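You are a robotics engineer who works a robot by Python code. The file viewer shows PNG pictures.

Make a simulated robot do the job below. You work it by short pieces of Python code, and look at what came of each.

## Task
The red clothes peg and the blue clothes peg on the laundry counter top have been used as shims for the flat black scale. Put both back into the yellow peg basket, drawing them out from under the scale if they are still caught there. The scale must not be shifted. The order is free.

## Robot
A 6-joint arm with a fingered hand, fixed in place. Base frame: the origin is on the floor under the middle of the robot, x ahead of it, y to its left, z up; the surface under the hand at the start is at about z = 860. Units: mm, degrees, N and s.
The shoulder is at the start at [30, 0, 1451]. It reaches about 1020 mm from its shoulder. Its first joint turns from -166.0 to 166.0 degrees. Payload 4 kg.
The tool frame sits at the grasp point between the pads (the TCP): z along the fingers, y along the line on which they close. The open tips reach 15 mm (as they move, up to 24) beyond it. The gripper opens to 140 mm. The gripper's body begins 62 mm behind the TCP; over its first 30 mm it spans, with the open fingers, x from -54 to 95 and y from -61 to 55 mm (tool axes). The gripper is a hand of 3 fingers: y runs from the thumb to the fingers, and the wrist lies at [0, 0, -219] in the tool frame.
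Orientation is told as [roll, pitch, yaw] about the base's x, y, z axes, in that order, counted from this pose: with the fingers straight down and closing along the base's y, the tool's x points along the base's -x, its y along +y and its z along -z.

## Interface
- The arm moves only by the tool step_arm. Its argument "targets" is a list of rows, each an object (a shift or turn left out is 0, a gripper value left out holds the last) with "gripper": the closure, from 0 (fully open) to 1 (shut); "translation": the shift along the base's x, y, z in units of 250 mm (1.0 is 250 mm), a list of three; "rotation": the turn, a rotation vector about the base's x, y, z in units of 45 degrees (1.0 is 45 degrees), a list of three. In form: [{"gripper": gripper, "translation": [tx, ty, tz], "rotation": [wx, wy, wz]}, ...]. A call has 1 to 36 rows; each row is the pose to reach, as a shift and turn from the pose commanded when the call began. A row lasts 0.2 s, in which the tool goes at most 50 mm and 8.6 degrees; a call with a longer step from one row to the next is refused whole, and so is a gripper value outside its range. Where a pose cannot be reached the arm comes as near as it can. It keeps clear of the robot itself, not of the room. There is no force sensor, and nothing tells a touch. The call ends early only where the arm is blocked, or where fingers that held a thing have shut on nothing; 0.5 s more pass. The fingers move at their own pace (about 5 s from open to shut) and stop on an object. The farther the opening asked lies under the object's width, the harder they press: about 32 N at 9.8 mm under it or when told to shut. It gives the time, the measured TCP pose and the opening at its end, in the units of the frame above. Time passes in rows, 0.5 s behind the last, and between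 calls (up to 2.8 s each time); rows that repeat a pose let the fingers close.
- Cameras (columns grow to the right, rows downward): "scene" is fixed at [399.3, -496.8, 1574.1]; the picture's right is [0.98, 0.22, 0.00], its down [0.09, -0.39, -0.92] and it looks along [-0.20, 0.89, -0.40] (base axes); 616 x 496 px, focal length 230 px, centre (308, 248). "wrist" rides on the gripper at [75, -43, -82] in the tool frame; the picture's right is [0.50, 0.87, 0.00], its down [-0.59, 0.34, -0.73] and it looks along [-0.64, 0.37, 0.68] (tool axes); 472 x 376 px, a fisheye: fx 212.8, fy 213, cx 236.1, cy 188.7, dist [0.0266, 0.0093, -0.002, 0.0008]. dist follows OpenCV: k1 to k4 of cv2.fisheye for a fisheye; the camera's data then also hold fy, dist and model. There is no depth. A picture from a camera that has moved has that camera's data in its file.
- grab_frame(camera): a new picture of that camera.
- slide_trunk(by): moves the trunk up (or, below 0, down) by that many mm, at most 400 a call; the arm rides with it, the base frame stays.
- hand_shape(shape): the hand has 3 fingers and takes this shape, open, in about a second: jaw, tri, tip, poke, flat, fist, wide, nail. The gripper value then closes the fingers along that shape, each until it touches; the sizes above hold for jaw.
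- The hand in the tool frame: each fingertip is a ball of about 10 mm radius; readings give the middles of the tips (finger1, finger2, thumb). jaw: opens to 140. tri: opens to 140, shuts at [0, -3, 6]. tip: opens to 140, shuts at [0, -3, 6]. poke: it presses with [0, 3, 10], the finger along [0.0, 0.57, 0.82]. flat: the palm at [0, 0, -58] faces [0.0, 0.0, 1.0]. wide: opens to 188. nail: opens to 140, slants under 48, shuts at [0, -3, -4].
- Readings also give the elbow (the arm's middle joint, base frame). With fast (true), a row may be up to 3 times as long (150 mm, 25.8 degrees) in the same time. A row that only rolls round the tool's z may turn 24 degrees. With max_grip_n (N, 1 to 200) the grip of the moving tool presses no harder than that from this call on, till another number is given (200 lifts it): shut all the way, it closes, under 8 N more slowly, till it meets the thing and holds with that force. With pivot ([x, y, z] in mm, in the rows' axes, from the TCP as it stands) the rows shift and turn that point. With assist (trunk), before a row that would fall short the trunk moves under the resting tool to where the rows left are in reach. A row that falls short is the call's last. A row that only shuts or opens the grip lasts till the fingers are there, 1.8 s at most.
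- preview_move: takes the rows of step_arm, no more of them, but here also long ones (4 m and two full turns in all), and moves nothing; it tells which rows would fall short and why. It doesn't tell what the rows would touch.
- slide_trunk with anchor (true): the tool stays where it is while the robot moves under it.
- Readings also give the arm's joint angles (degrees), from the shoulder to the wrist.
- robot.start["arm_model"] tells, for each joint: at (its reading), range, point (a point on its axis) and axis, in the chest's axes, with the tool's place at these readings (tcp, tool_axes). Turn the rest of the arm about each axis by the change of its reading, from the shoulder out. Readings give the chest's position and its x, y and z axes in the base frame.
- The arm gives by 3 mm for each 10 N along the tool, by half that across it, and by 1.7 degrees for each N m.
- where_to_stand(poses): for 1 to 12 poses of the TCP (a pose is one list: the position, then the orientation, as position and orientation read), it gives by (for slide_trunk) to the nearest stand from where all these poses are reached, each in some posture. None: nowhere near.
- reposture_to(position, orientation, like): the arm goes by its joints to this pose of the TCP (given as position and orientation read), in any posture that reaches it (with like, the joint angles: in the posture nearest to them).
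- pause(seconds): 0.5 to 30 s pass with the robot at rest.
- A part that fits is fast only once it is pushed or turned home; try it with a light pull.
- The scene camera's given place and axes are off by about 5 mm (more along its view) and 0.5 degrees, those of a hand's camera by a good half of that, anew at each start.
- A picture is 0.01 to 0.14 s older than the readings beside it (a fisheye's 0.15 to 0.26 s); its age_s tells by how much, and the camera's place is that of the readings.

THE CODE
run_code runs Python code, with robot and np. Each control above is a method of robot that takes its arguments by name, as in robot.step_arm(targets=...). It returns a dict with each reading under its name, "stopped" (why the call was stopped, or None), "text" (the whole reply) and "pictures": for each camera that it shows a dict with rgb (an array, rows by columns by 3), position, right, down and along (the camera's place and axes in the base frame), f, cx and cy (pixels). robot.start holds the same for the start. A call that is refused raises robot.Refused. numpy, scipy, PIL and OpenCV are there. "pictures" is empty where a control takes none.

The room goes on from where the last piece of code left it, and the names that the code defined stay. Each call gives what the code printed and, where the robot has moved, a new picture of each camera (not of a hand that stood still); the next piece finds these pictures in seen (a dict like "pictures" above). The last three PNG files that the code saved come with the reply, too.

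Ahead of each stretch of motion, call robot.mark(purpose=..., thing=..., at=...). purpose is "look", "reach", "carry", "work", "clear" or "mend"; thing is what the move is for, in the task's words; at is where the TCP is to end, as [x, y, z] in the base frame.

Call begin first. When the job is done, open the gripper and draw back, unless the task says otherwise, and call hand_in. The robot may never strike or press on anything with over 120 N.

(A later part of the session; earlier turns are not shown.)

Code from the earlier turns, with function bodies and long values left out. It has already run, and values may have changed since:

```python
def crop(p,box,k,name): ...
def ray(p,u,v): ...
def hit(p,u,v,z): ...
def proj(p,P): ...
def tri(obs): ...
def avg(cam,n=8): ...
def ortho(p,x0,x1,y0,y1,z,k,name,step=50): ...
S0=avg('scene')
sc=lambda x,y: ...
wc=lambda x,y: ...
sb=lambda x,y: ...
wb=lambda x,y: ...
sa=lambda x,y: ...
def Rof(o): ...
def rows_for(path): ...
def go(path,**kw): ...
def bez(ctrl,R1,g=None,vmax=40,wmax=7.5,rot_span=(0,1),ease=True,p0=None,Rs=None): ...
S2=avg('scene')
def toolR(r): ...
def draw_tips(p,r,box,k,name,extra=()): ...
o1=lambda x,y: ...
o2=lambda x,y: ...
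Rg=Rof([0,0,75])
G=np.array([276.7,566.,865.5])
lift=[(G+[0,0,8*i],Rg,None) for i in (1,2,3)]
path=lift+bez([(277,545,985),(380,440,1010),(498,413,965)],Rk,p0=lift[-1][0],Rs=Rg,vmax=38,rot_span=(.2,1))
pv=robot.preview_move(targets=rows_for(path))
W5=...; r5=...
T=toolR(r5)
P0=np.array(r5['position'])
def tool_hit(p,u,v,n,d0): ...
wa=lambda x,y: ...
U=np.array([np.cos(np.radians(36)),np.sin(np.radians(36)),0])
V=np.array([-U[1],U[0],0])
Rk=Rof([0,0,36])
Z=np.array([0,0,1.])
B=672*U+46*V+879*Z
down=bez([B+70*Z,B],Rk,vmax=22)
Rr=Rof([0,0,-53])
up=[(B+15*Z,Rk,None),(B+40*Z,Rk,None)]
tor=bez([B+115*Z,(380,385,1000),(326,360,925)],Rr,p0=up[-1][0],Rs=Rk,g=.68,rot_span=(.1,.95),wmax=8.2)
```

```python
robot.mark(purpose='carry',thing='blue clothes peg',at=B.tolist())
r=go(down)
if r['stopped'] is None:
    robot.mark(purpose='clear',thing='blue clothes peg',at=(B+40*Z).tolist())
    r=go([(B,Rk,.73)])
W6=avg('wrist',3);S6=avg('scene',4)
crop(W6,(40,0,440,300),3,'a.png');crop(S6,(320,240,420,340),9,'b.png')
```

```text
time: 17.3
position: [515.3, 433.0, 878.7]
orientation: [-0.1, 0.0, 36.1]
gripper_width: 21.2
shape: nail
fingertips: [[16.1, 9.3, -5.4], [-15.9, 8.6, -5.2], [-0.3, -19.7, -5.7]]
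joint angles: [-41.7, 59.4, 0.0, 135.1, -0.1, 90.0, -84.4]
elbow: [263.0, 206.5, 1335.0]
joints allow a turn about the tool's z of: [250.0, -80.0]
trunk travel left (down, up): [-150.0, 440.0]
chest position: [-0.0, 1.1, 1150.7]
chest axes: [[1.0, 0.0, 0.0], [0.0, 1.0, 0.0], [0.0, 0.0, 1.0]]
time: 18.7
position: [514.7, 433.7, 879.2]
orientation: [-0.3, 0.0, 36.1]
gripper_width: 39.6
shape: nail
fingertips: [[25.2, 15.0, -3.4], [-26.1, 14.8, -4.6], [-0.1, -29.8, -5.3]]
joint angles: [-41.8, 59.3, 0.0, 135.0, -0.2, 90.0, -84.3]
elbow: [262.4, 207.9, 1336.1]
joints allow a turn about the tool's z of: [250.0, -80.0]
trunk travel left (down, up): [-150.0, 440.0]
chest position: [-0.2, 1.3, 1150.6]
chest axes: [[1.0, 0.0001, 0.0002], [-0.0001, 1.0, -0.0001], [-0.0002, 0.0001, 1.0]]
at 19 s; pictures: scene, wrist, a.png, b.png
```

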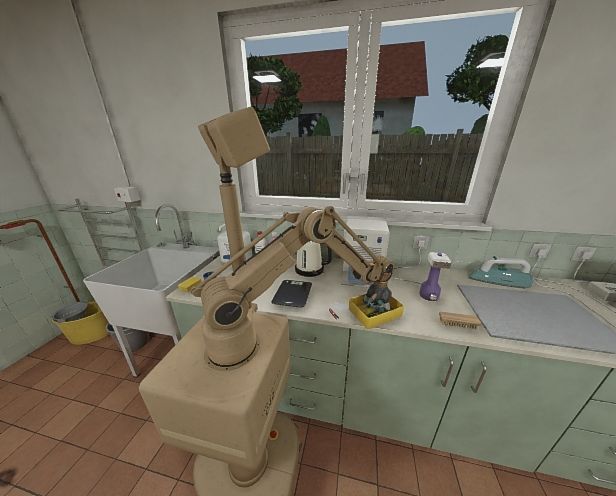

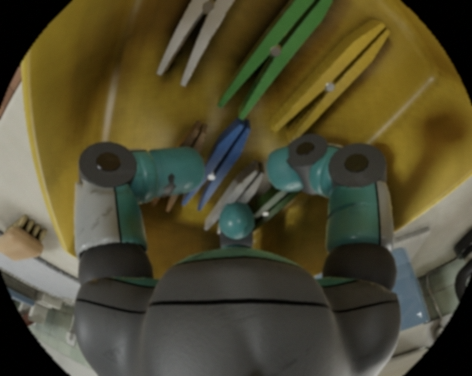

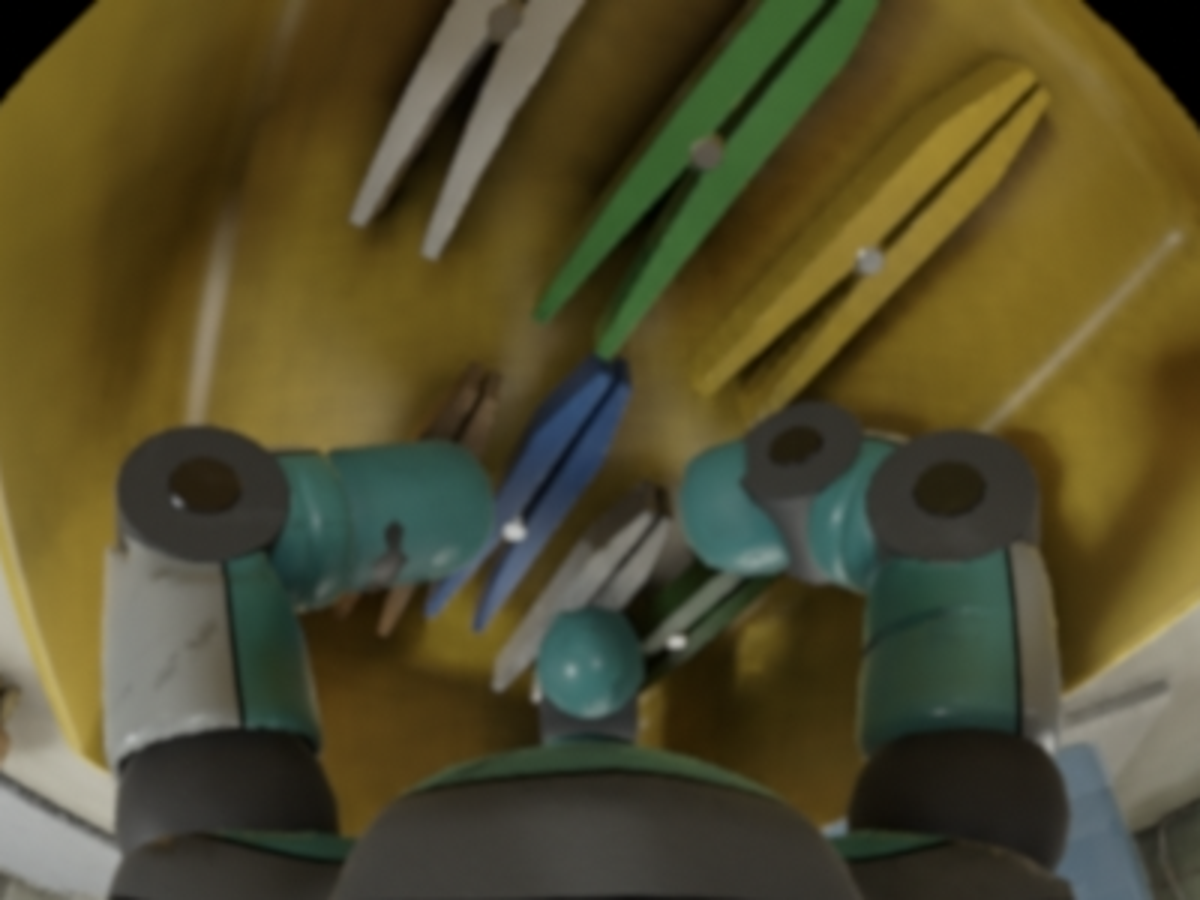

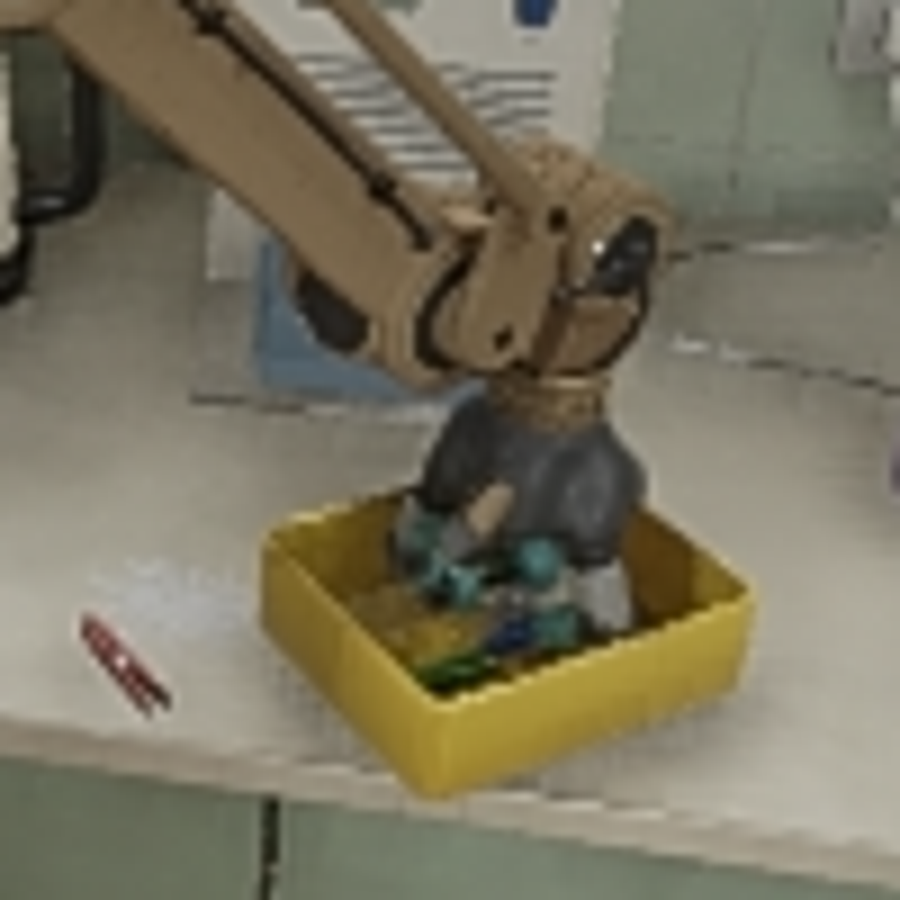

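```python
robot.mark(purpose='reach',thing='red clothes peg',at=[326,360,866])
up=[(B+15*Z,Rk,None),(B+40*Z,Rk,None)]
tor=bez([B+125*Z,(350,372,1005),(326,360,915)],Rr,p0=up[-1][0],Rs=Rk,g=.68,rot_span=(.08,.95),wmax=8.2,ease=False)
tor=[(p,R,None if i<2 else g) for i,(p,R,g) in enumerate(tor)]
pv=robot.preview_move(targets=rows_for(up+tor));print(pv['text'])
if 'every row' in pv['text']:
    r7=go(up+tor)
    W7=avg('wrist');S7=avg('scene',4)
    ortho(W7,265,385,295,415,869,8,'a.png',step=10)
    crop(S7,(300,240,420,340),8,'b.png')
```

```text
every row is in reach
fingertips at the last pose, as now bent (base frame): [[322.0, 389.0, 919.0], [353.0, 348.0, 919.0], [301.0, 342.0, 920.0]]
time: 22.2
position: [325.7, 360.0, 913.8]
orientation: [0.0, 0.0, -52.9]
gripper_width: 43.6
shape: nail
fingertips: [[27.7, 16.2, -3.8], [-28.4, 16.3, -3.8], [0.3, -32.8, -3.5]]
joint angles: [-50.7, 37.8, 0.0, 154.9, -0.1, 90.1, 13.6]
elbow: [172.5, 174.2, 1439.4]
joints allow a turn about the tool's z of: [150.0, -180.0]
trunk travel left (down, up): [-150.0, 440.0]
chest position: [0.3, 1.3, 1150.6]
chest axes: [[1.0, 0.0, -0.0003], [0.0, 1.0, -0.0002], [0.0003, 0.0002, 1.0]]
at 22 s; pictures: scene, wrist, a.png, b.png
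```

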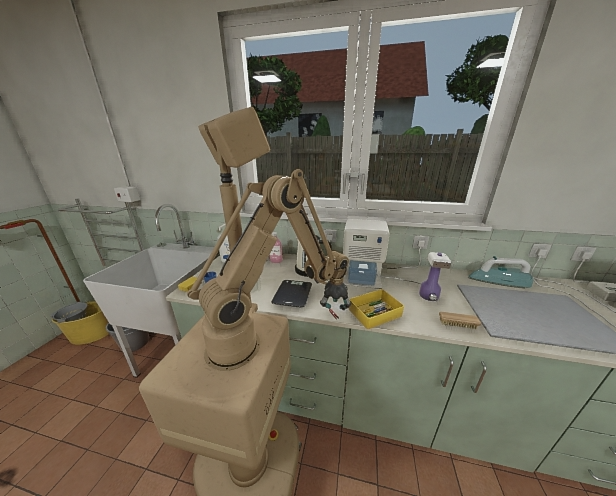

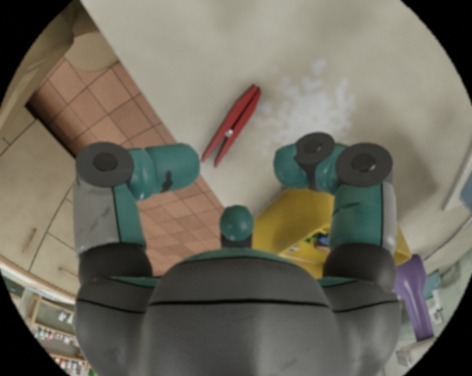

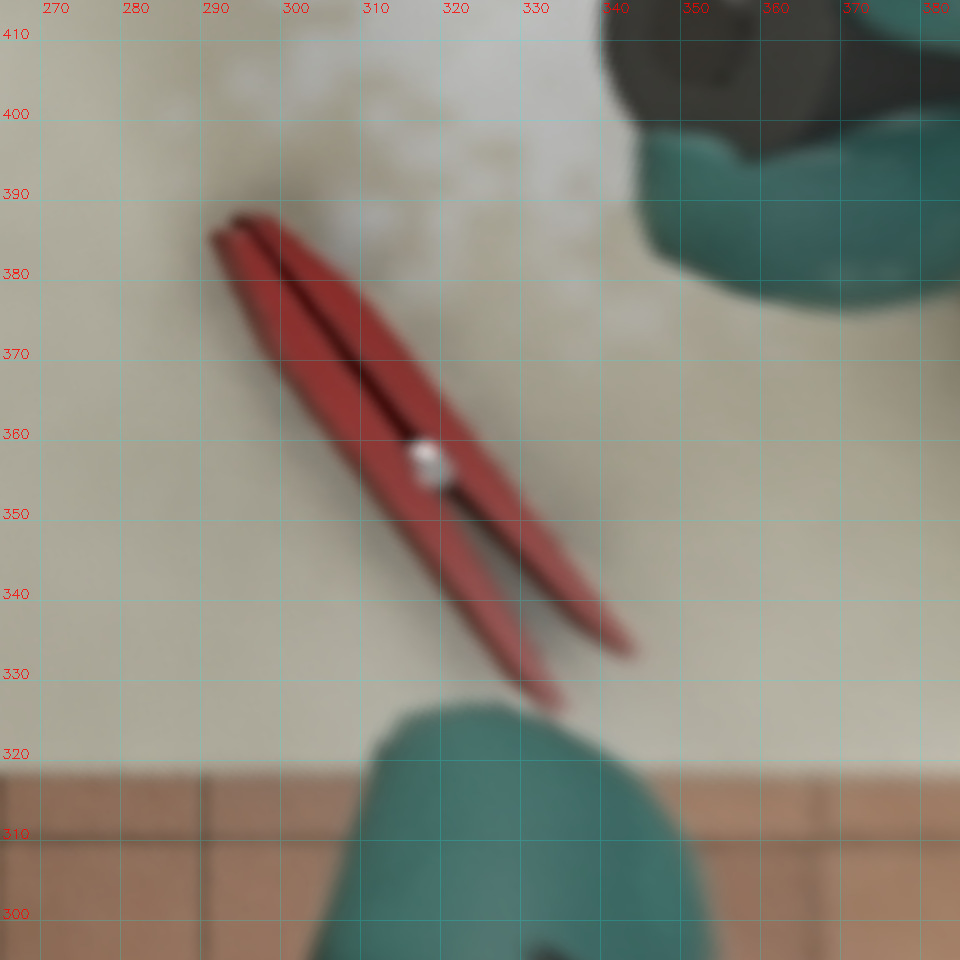

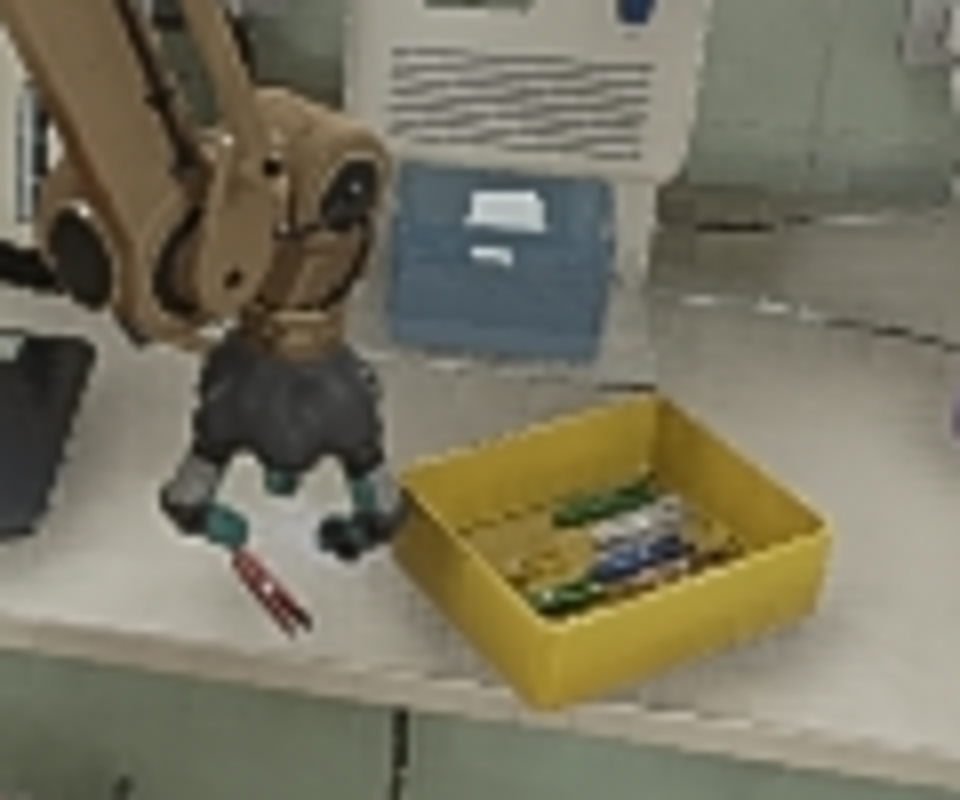

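```python
Rr=Rof([0,0,-52]);G2=np.array([322.,364.3,865.5])
robot.mark(purpose='reach',thing='red clothes peg',at=G2.tolist())
path=[(G2+[1.5,-1.5,36],Rr,None),(G2+22*Z,Rr,None),(G2+11*Z,Rr,None),(G2+4*Z,Rr,None),(G2,Rr,None),(G2,Rr,1.0)]
pv=robot.preview_move(targets=rows_for(path));print(pv['text'])
if 'every row' in pv['text']:
    r=go(path,max_grip_n=5)
    W8=avg('wrist',3);draw_tips(W8,r,(130,70,340,260),5,'a.png',[r['position']])
B2=624*U+45*V+880*Z
lift=[(G2+8*i*Z,Rr,None) for i in (1,2,3)]
car=bez([G2+135*Z,B2+150*Z,B2+55*Z],Rk,p0=lift[-1][0],Rs=Rr,rot_span=(.12,.97),wmax=8.2,ease=False)
print(robot.preview_move(targets=rows_for(lift+car))['text'])
for p,R,g in car: print(np.round(p),round(p@U),np.round(R.as_euler('xyz',degrees=True)))
```

```text
every row is in reach
fingertips at the last pose, as now bent (base frame): [[317.0, 396.0, 869.0], [351.0, 352.0, 869.0], [295.0, 344.0, 869.0]]
time: 25.1
position: [320.6, 364.3, 865.9]
orientation: [-0.3, -0.1, -51.8]
gripper_width: 21.3
shape: nail
fingertips: [[16.5, 10.1, -5.1], [-15.5, 9.1, -4.5], [-0.2, -20.4, -5.8]]
joint angles: [-51.4, 45.9, 0.0, 161.7, -0.1, 90.2, 13.3]
elbow: [194.3, 204.0, 1401.6]
joints allow a turn about the tool's z of: [150.0, -180.0]
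trunk travel left (down, up): [-150.0, 440.0]
chest position: [0.1, 1.2, 1150.6]
chest axes: [[1.0, 0.0, 0.0], [0.0, 1.0, -0.0001], [0.0, 0.0001, 1.0]]
every row is in reach
fingertips at the last pose, as now bent (base frame): [[458.0, 401.0, 940.0], [485.0, 420.0, 940.0], [490.0, 386.0, 941.0]]
[325. 365. 914.] 477 [  0.   0. -52.]
[332. 367. 935.] 484 [  0.   0. -48.]
[343. 370. 953.] 495 [  0.   0. -41.]
[357. 373. 968.] 508 [  0.   0. -33.]
[374. 377. 979.] 524 [  0.   0. -25.]
[391. 382. 987.] 541 [  0.   0. -17.]
[409. 386. 991.] 558 [ 0.  0. -9.]
[427. 390. 992.] 575 [ 0.  0. -1.]
[443. 394. 989.] 590 [0. 0. 7.]
[457. 398. 981.] 604 [ 0.  0. 15.]
[468. 401. 970.] 614 [ 0.  0. 23.]
[476. 403. 955.] 621 [ 0.  0. 31.]
[478. 403. 935.] 624 [ 0.  0. 36.]
at 25 s; pictures: scene, wrist, a.png
```

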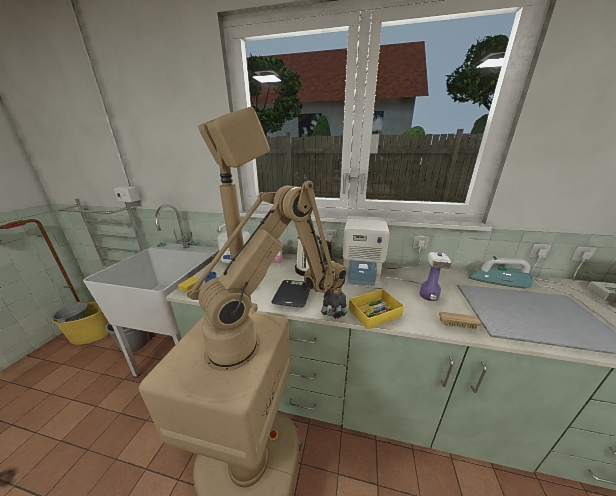

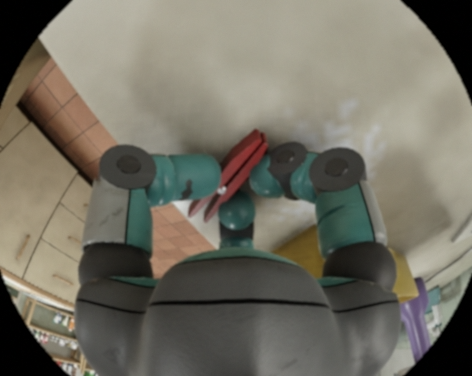

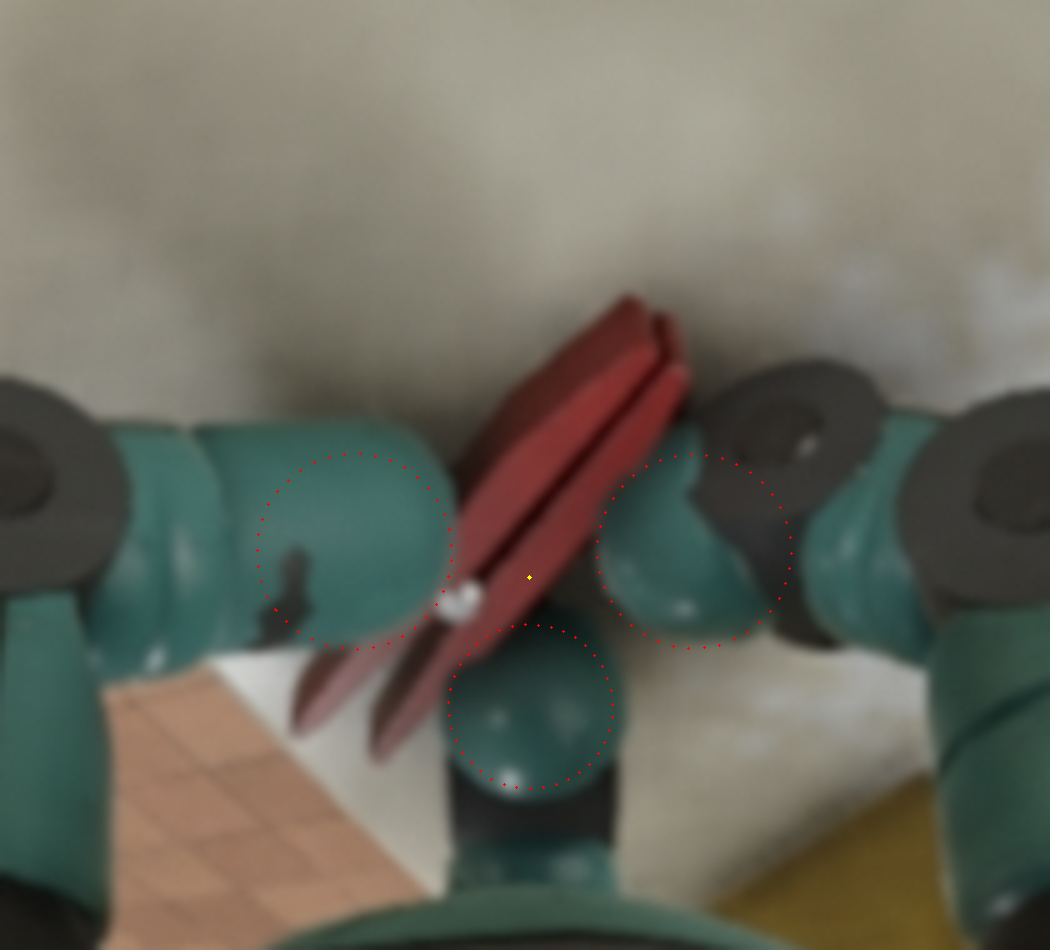

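```python
Rk2=Rof([0,0,-24]);B2=660*U+19*V+879.5*Z
robot.mark(purpose='carry',thing='red clothes peg',at=B2.tolist())
car=bez([G2+130*Z,B2+135*Z,B2+55*Z],Rk2,p0=lift[-1][0],Rs=Rr,rot_span=(.2,.85),vmax=36,ease=False)
dn=[(B2+h*Z,Rk2,None) for h in (35,18,6,0)]
pv=robot.preview_move(targets=rows_for(lift+car+dn));print(B2,pv['text'])
for p,R,g in car: print(np.round(p),round(p@U),round(p@V),np.round(R.as_euler('xyz',degrees=True)))
if 'every row' in pv['text']:
    r9=go(lift+car+dn)
    W9=avg('wrist',3);S9=avg('scene',4)
    crop(W9,(40,0,440,300),3,'a.png');crop(S9,(320,240,420,340),9,'b.png')
```

```text
[522.78329649 403.30958941 879.5       ] every row is in reach
fingertips at the last pose, as now bent (base frame): [[511.0, 419.0, 884.0], [540.0, 405.0, 884.0], [514.0, 384.0, 885.0]]
[329. 366. 922.] 481 102 [  0.   0. -52.]
[347. 369. 947.] 498 95 [  0.   0. -51.]
[374. 374. 966.] 523 83 [  0.   0. -46.]
[406. 381. 978.] 552 69 [  0.   0. -41.]
[439. 387. 984.] 583 55 [  0.   0. -37.]
[471. 393. 982.] 612 41 [  0.   0. -32.]
[497. 398. 973.] 637 30 [  0.   0. -27.]
[516. 402. 958.] 654 22 [  0.   0. -24.]
[523. 403. 934.] 660 19 [  0.   0. -24.]
time: 28.8
position: [522.6, 403.6, 879.8]
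orientation: [0.0, 0.0, -24.3]
gripper_width: 21.3
shape: nail
fingertips: [[16.4, 8.7, -5.1], [-16.8, 9.1, -4.3], [-0.2, -20.4, -5.8]]
joint angles: [-39.4, 57.8, 0.0, 137.1, 0.0, 90.0, -26.4]
elbow: [266.0, 194.3, 1343.6]
joints allow a turn about the tool's z of: [190.0, -140.0]
trunk travel left (down, up): [-150.0, 440.0]
chest position: [0.2, 1.2, 1150.6]
chest axes: [[1.0, 0.0, -0.0001], [0.0, 1.0, -0.0001], [0.0001, 0.0001, 1.0]]
at 29 s; pictures: scene, wrist, a.png, b.png
```

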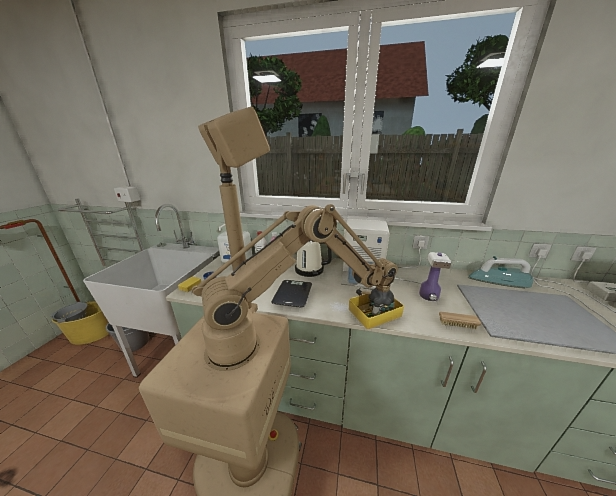

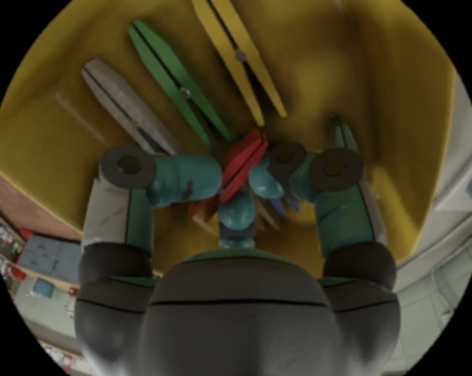

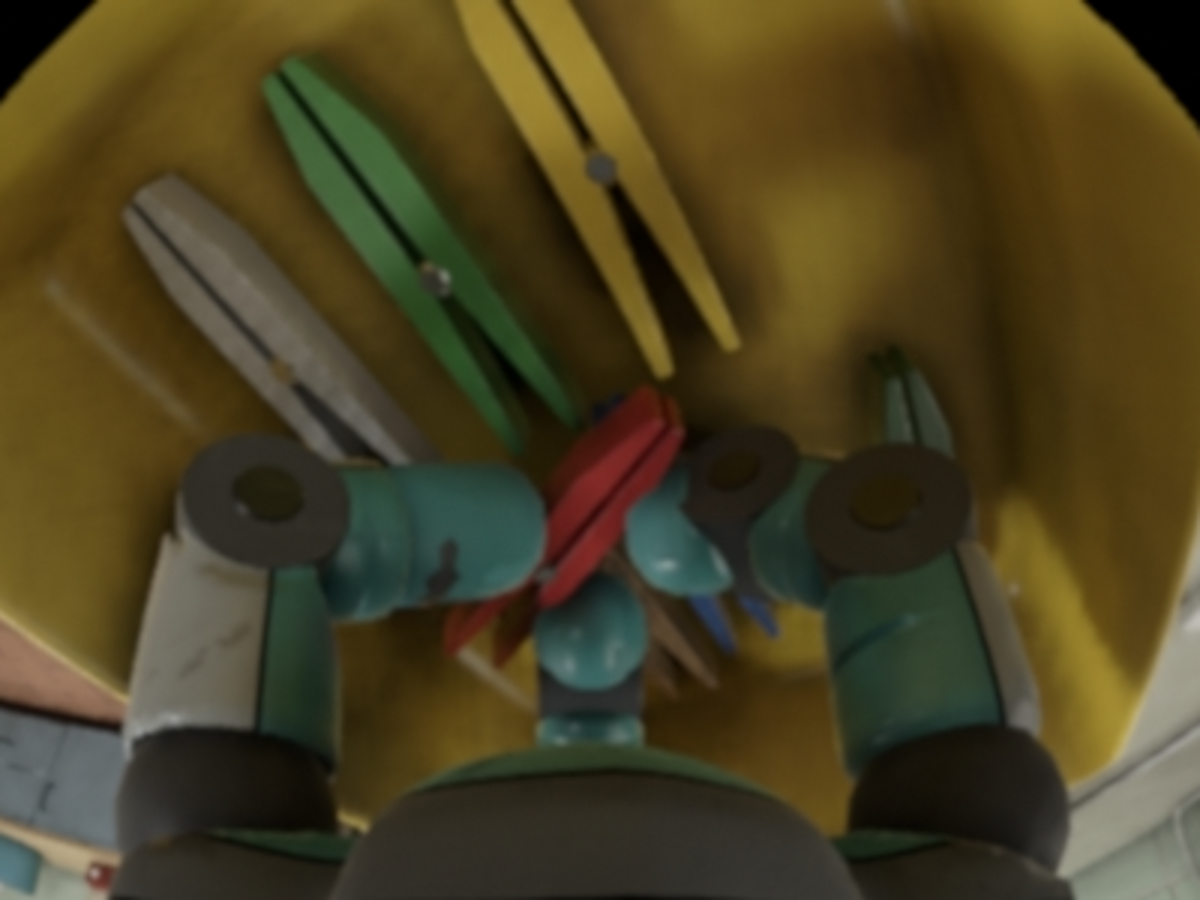

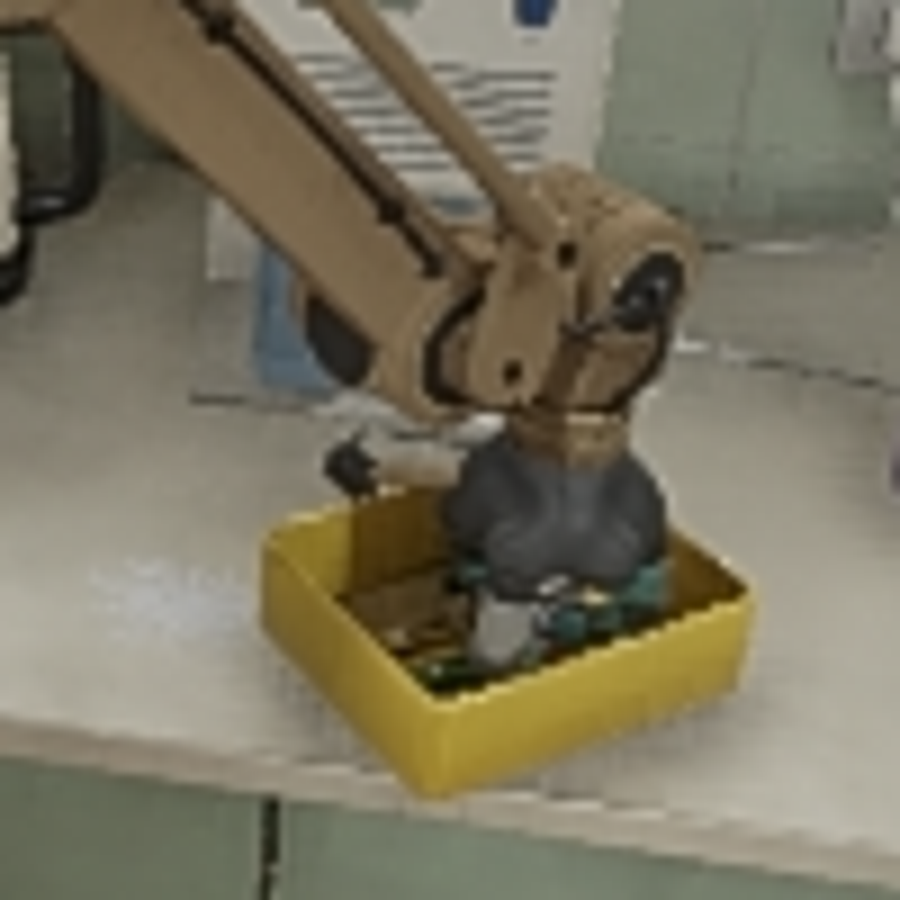

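```python
E=B2+[-25,-5,180]
robot.mark(purpose='clear',thing='red clothes peg',at=E.tolist())
path=[(B2,Rk2,.73),(B2+12*Z,Rk2,None),(B2+35*Z,Rk2,None),(B2+65*Z,Rk2,None),(B2+[-4,-1,98],Rk2,0.),(B2+[-11,-2,130],Rk2,0.),(B2+[-19,-4,158],Rk2,0.),(E,Rk2,0.)]
pv=robot.preview_move(targets=rows_for(path));print(pv['text'])
if 'every row' in pv['text']:
    r10=go(path)
    W10=avg('wrist',4);S10=avg('scene')
    crop(W10,(100,0,380,200),4,'a.png');crop(S10,(260,230,420,340),7,'b.png')
    d=np.abs(S10['rgb']-S2['rgb'])*3
    crop({'rgb':np.clip(d,0,255)},(260,200,460,340),5,'c.png')
```

```text
every row is in reach
fingertips at the last pose, as now bent (base frame): [[486.0, 413.0, 1064.0], [515.0, 400.0, 1063.0], [489.0, 379.0, 1065.0]]
time: 32.2
position: [496.7, 399.6, 1059.7]
orientation: [0.0, 0.0, -24.3]
gripper_width: 106.5
shape: nail
fingertips: [[54.8, 30.4, 6.6], [-53.5, 31.4, 6.3], [0.5, -62.9, 5.6]]
joint angles: [-40.5, 37.2, 0.0, 118.8, 0.0, 90.0, -25.2]
elbow: [193.2, 143.5, 1442.3]
joints allow a turn about the tool's z of: [190.0, -140.0]
trunk travel left (down, up): [-150.0, 440.0]
chest position: [0.4, 1.5, 1150.6]
chest axes: [[1.0, 0.0, -0.0004], [0.0, 1.0, -0.0004], [0.0004, 0.0004, 1.0]]
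at 33 s; pictures: scene, wrist, a.png, b.png, c.png
```

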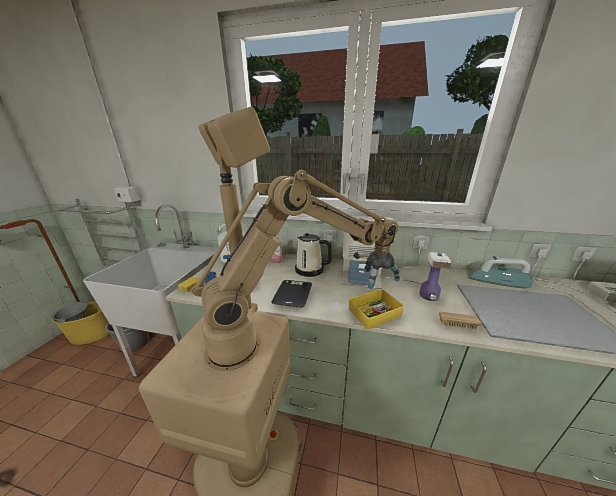

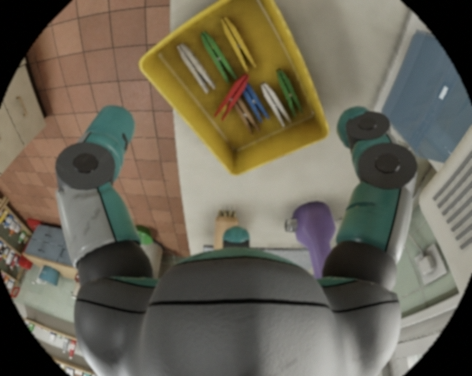

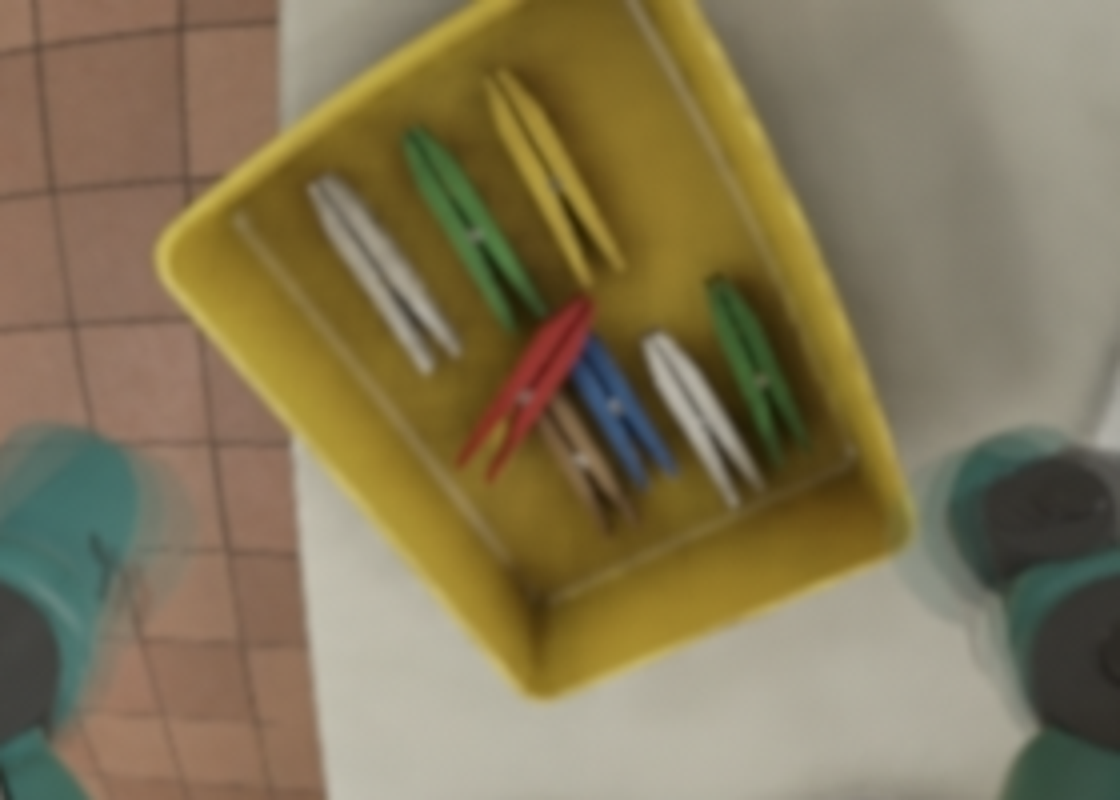

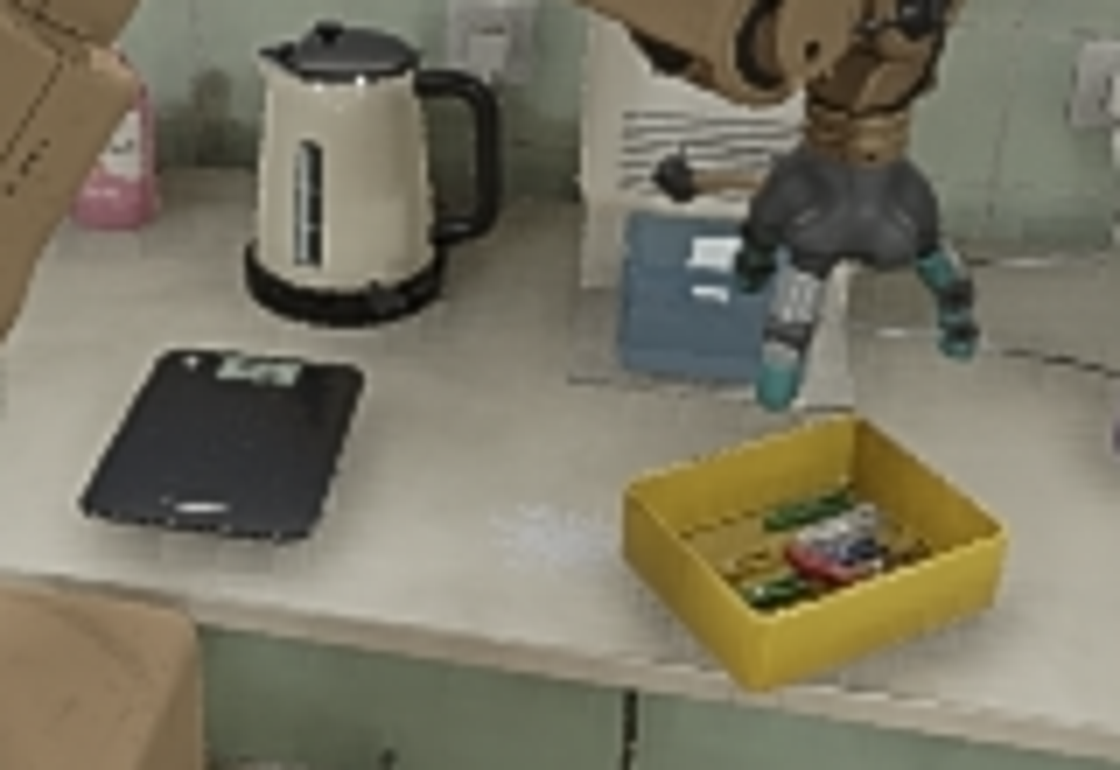

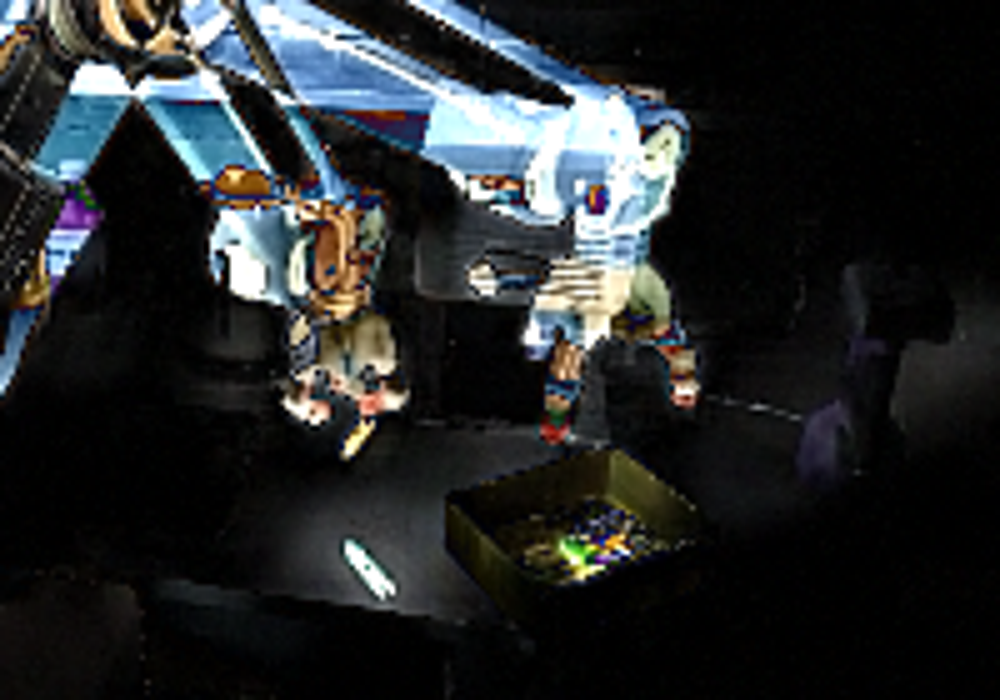

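Request:
hand_in()

```text
Handed in.
```

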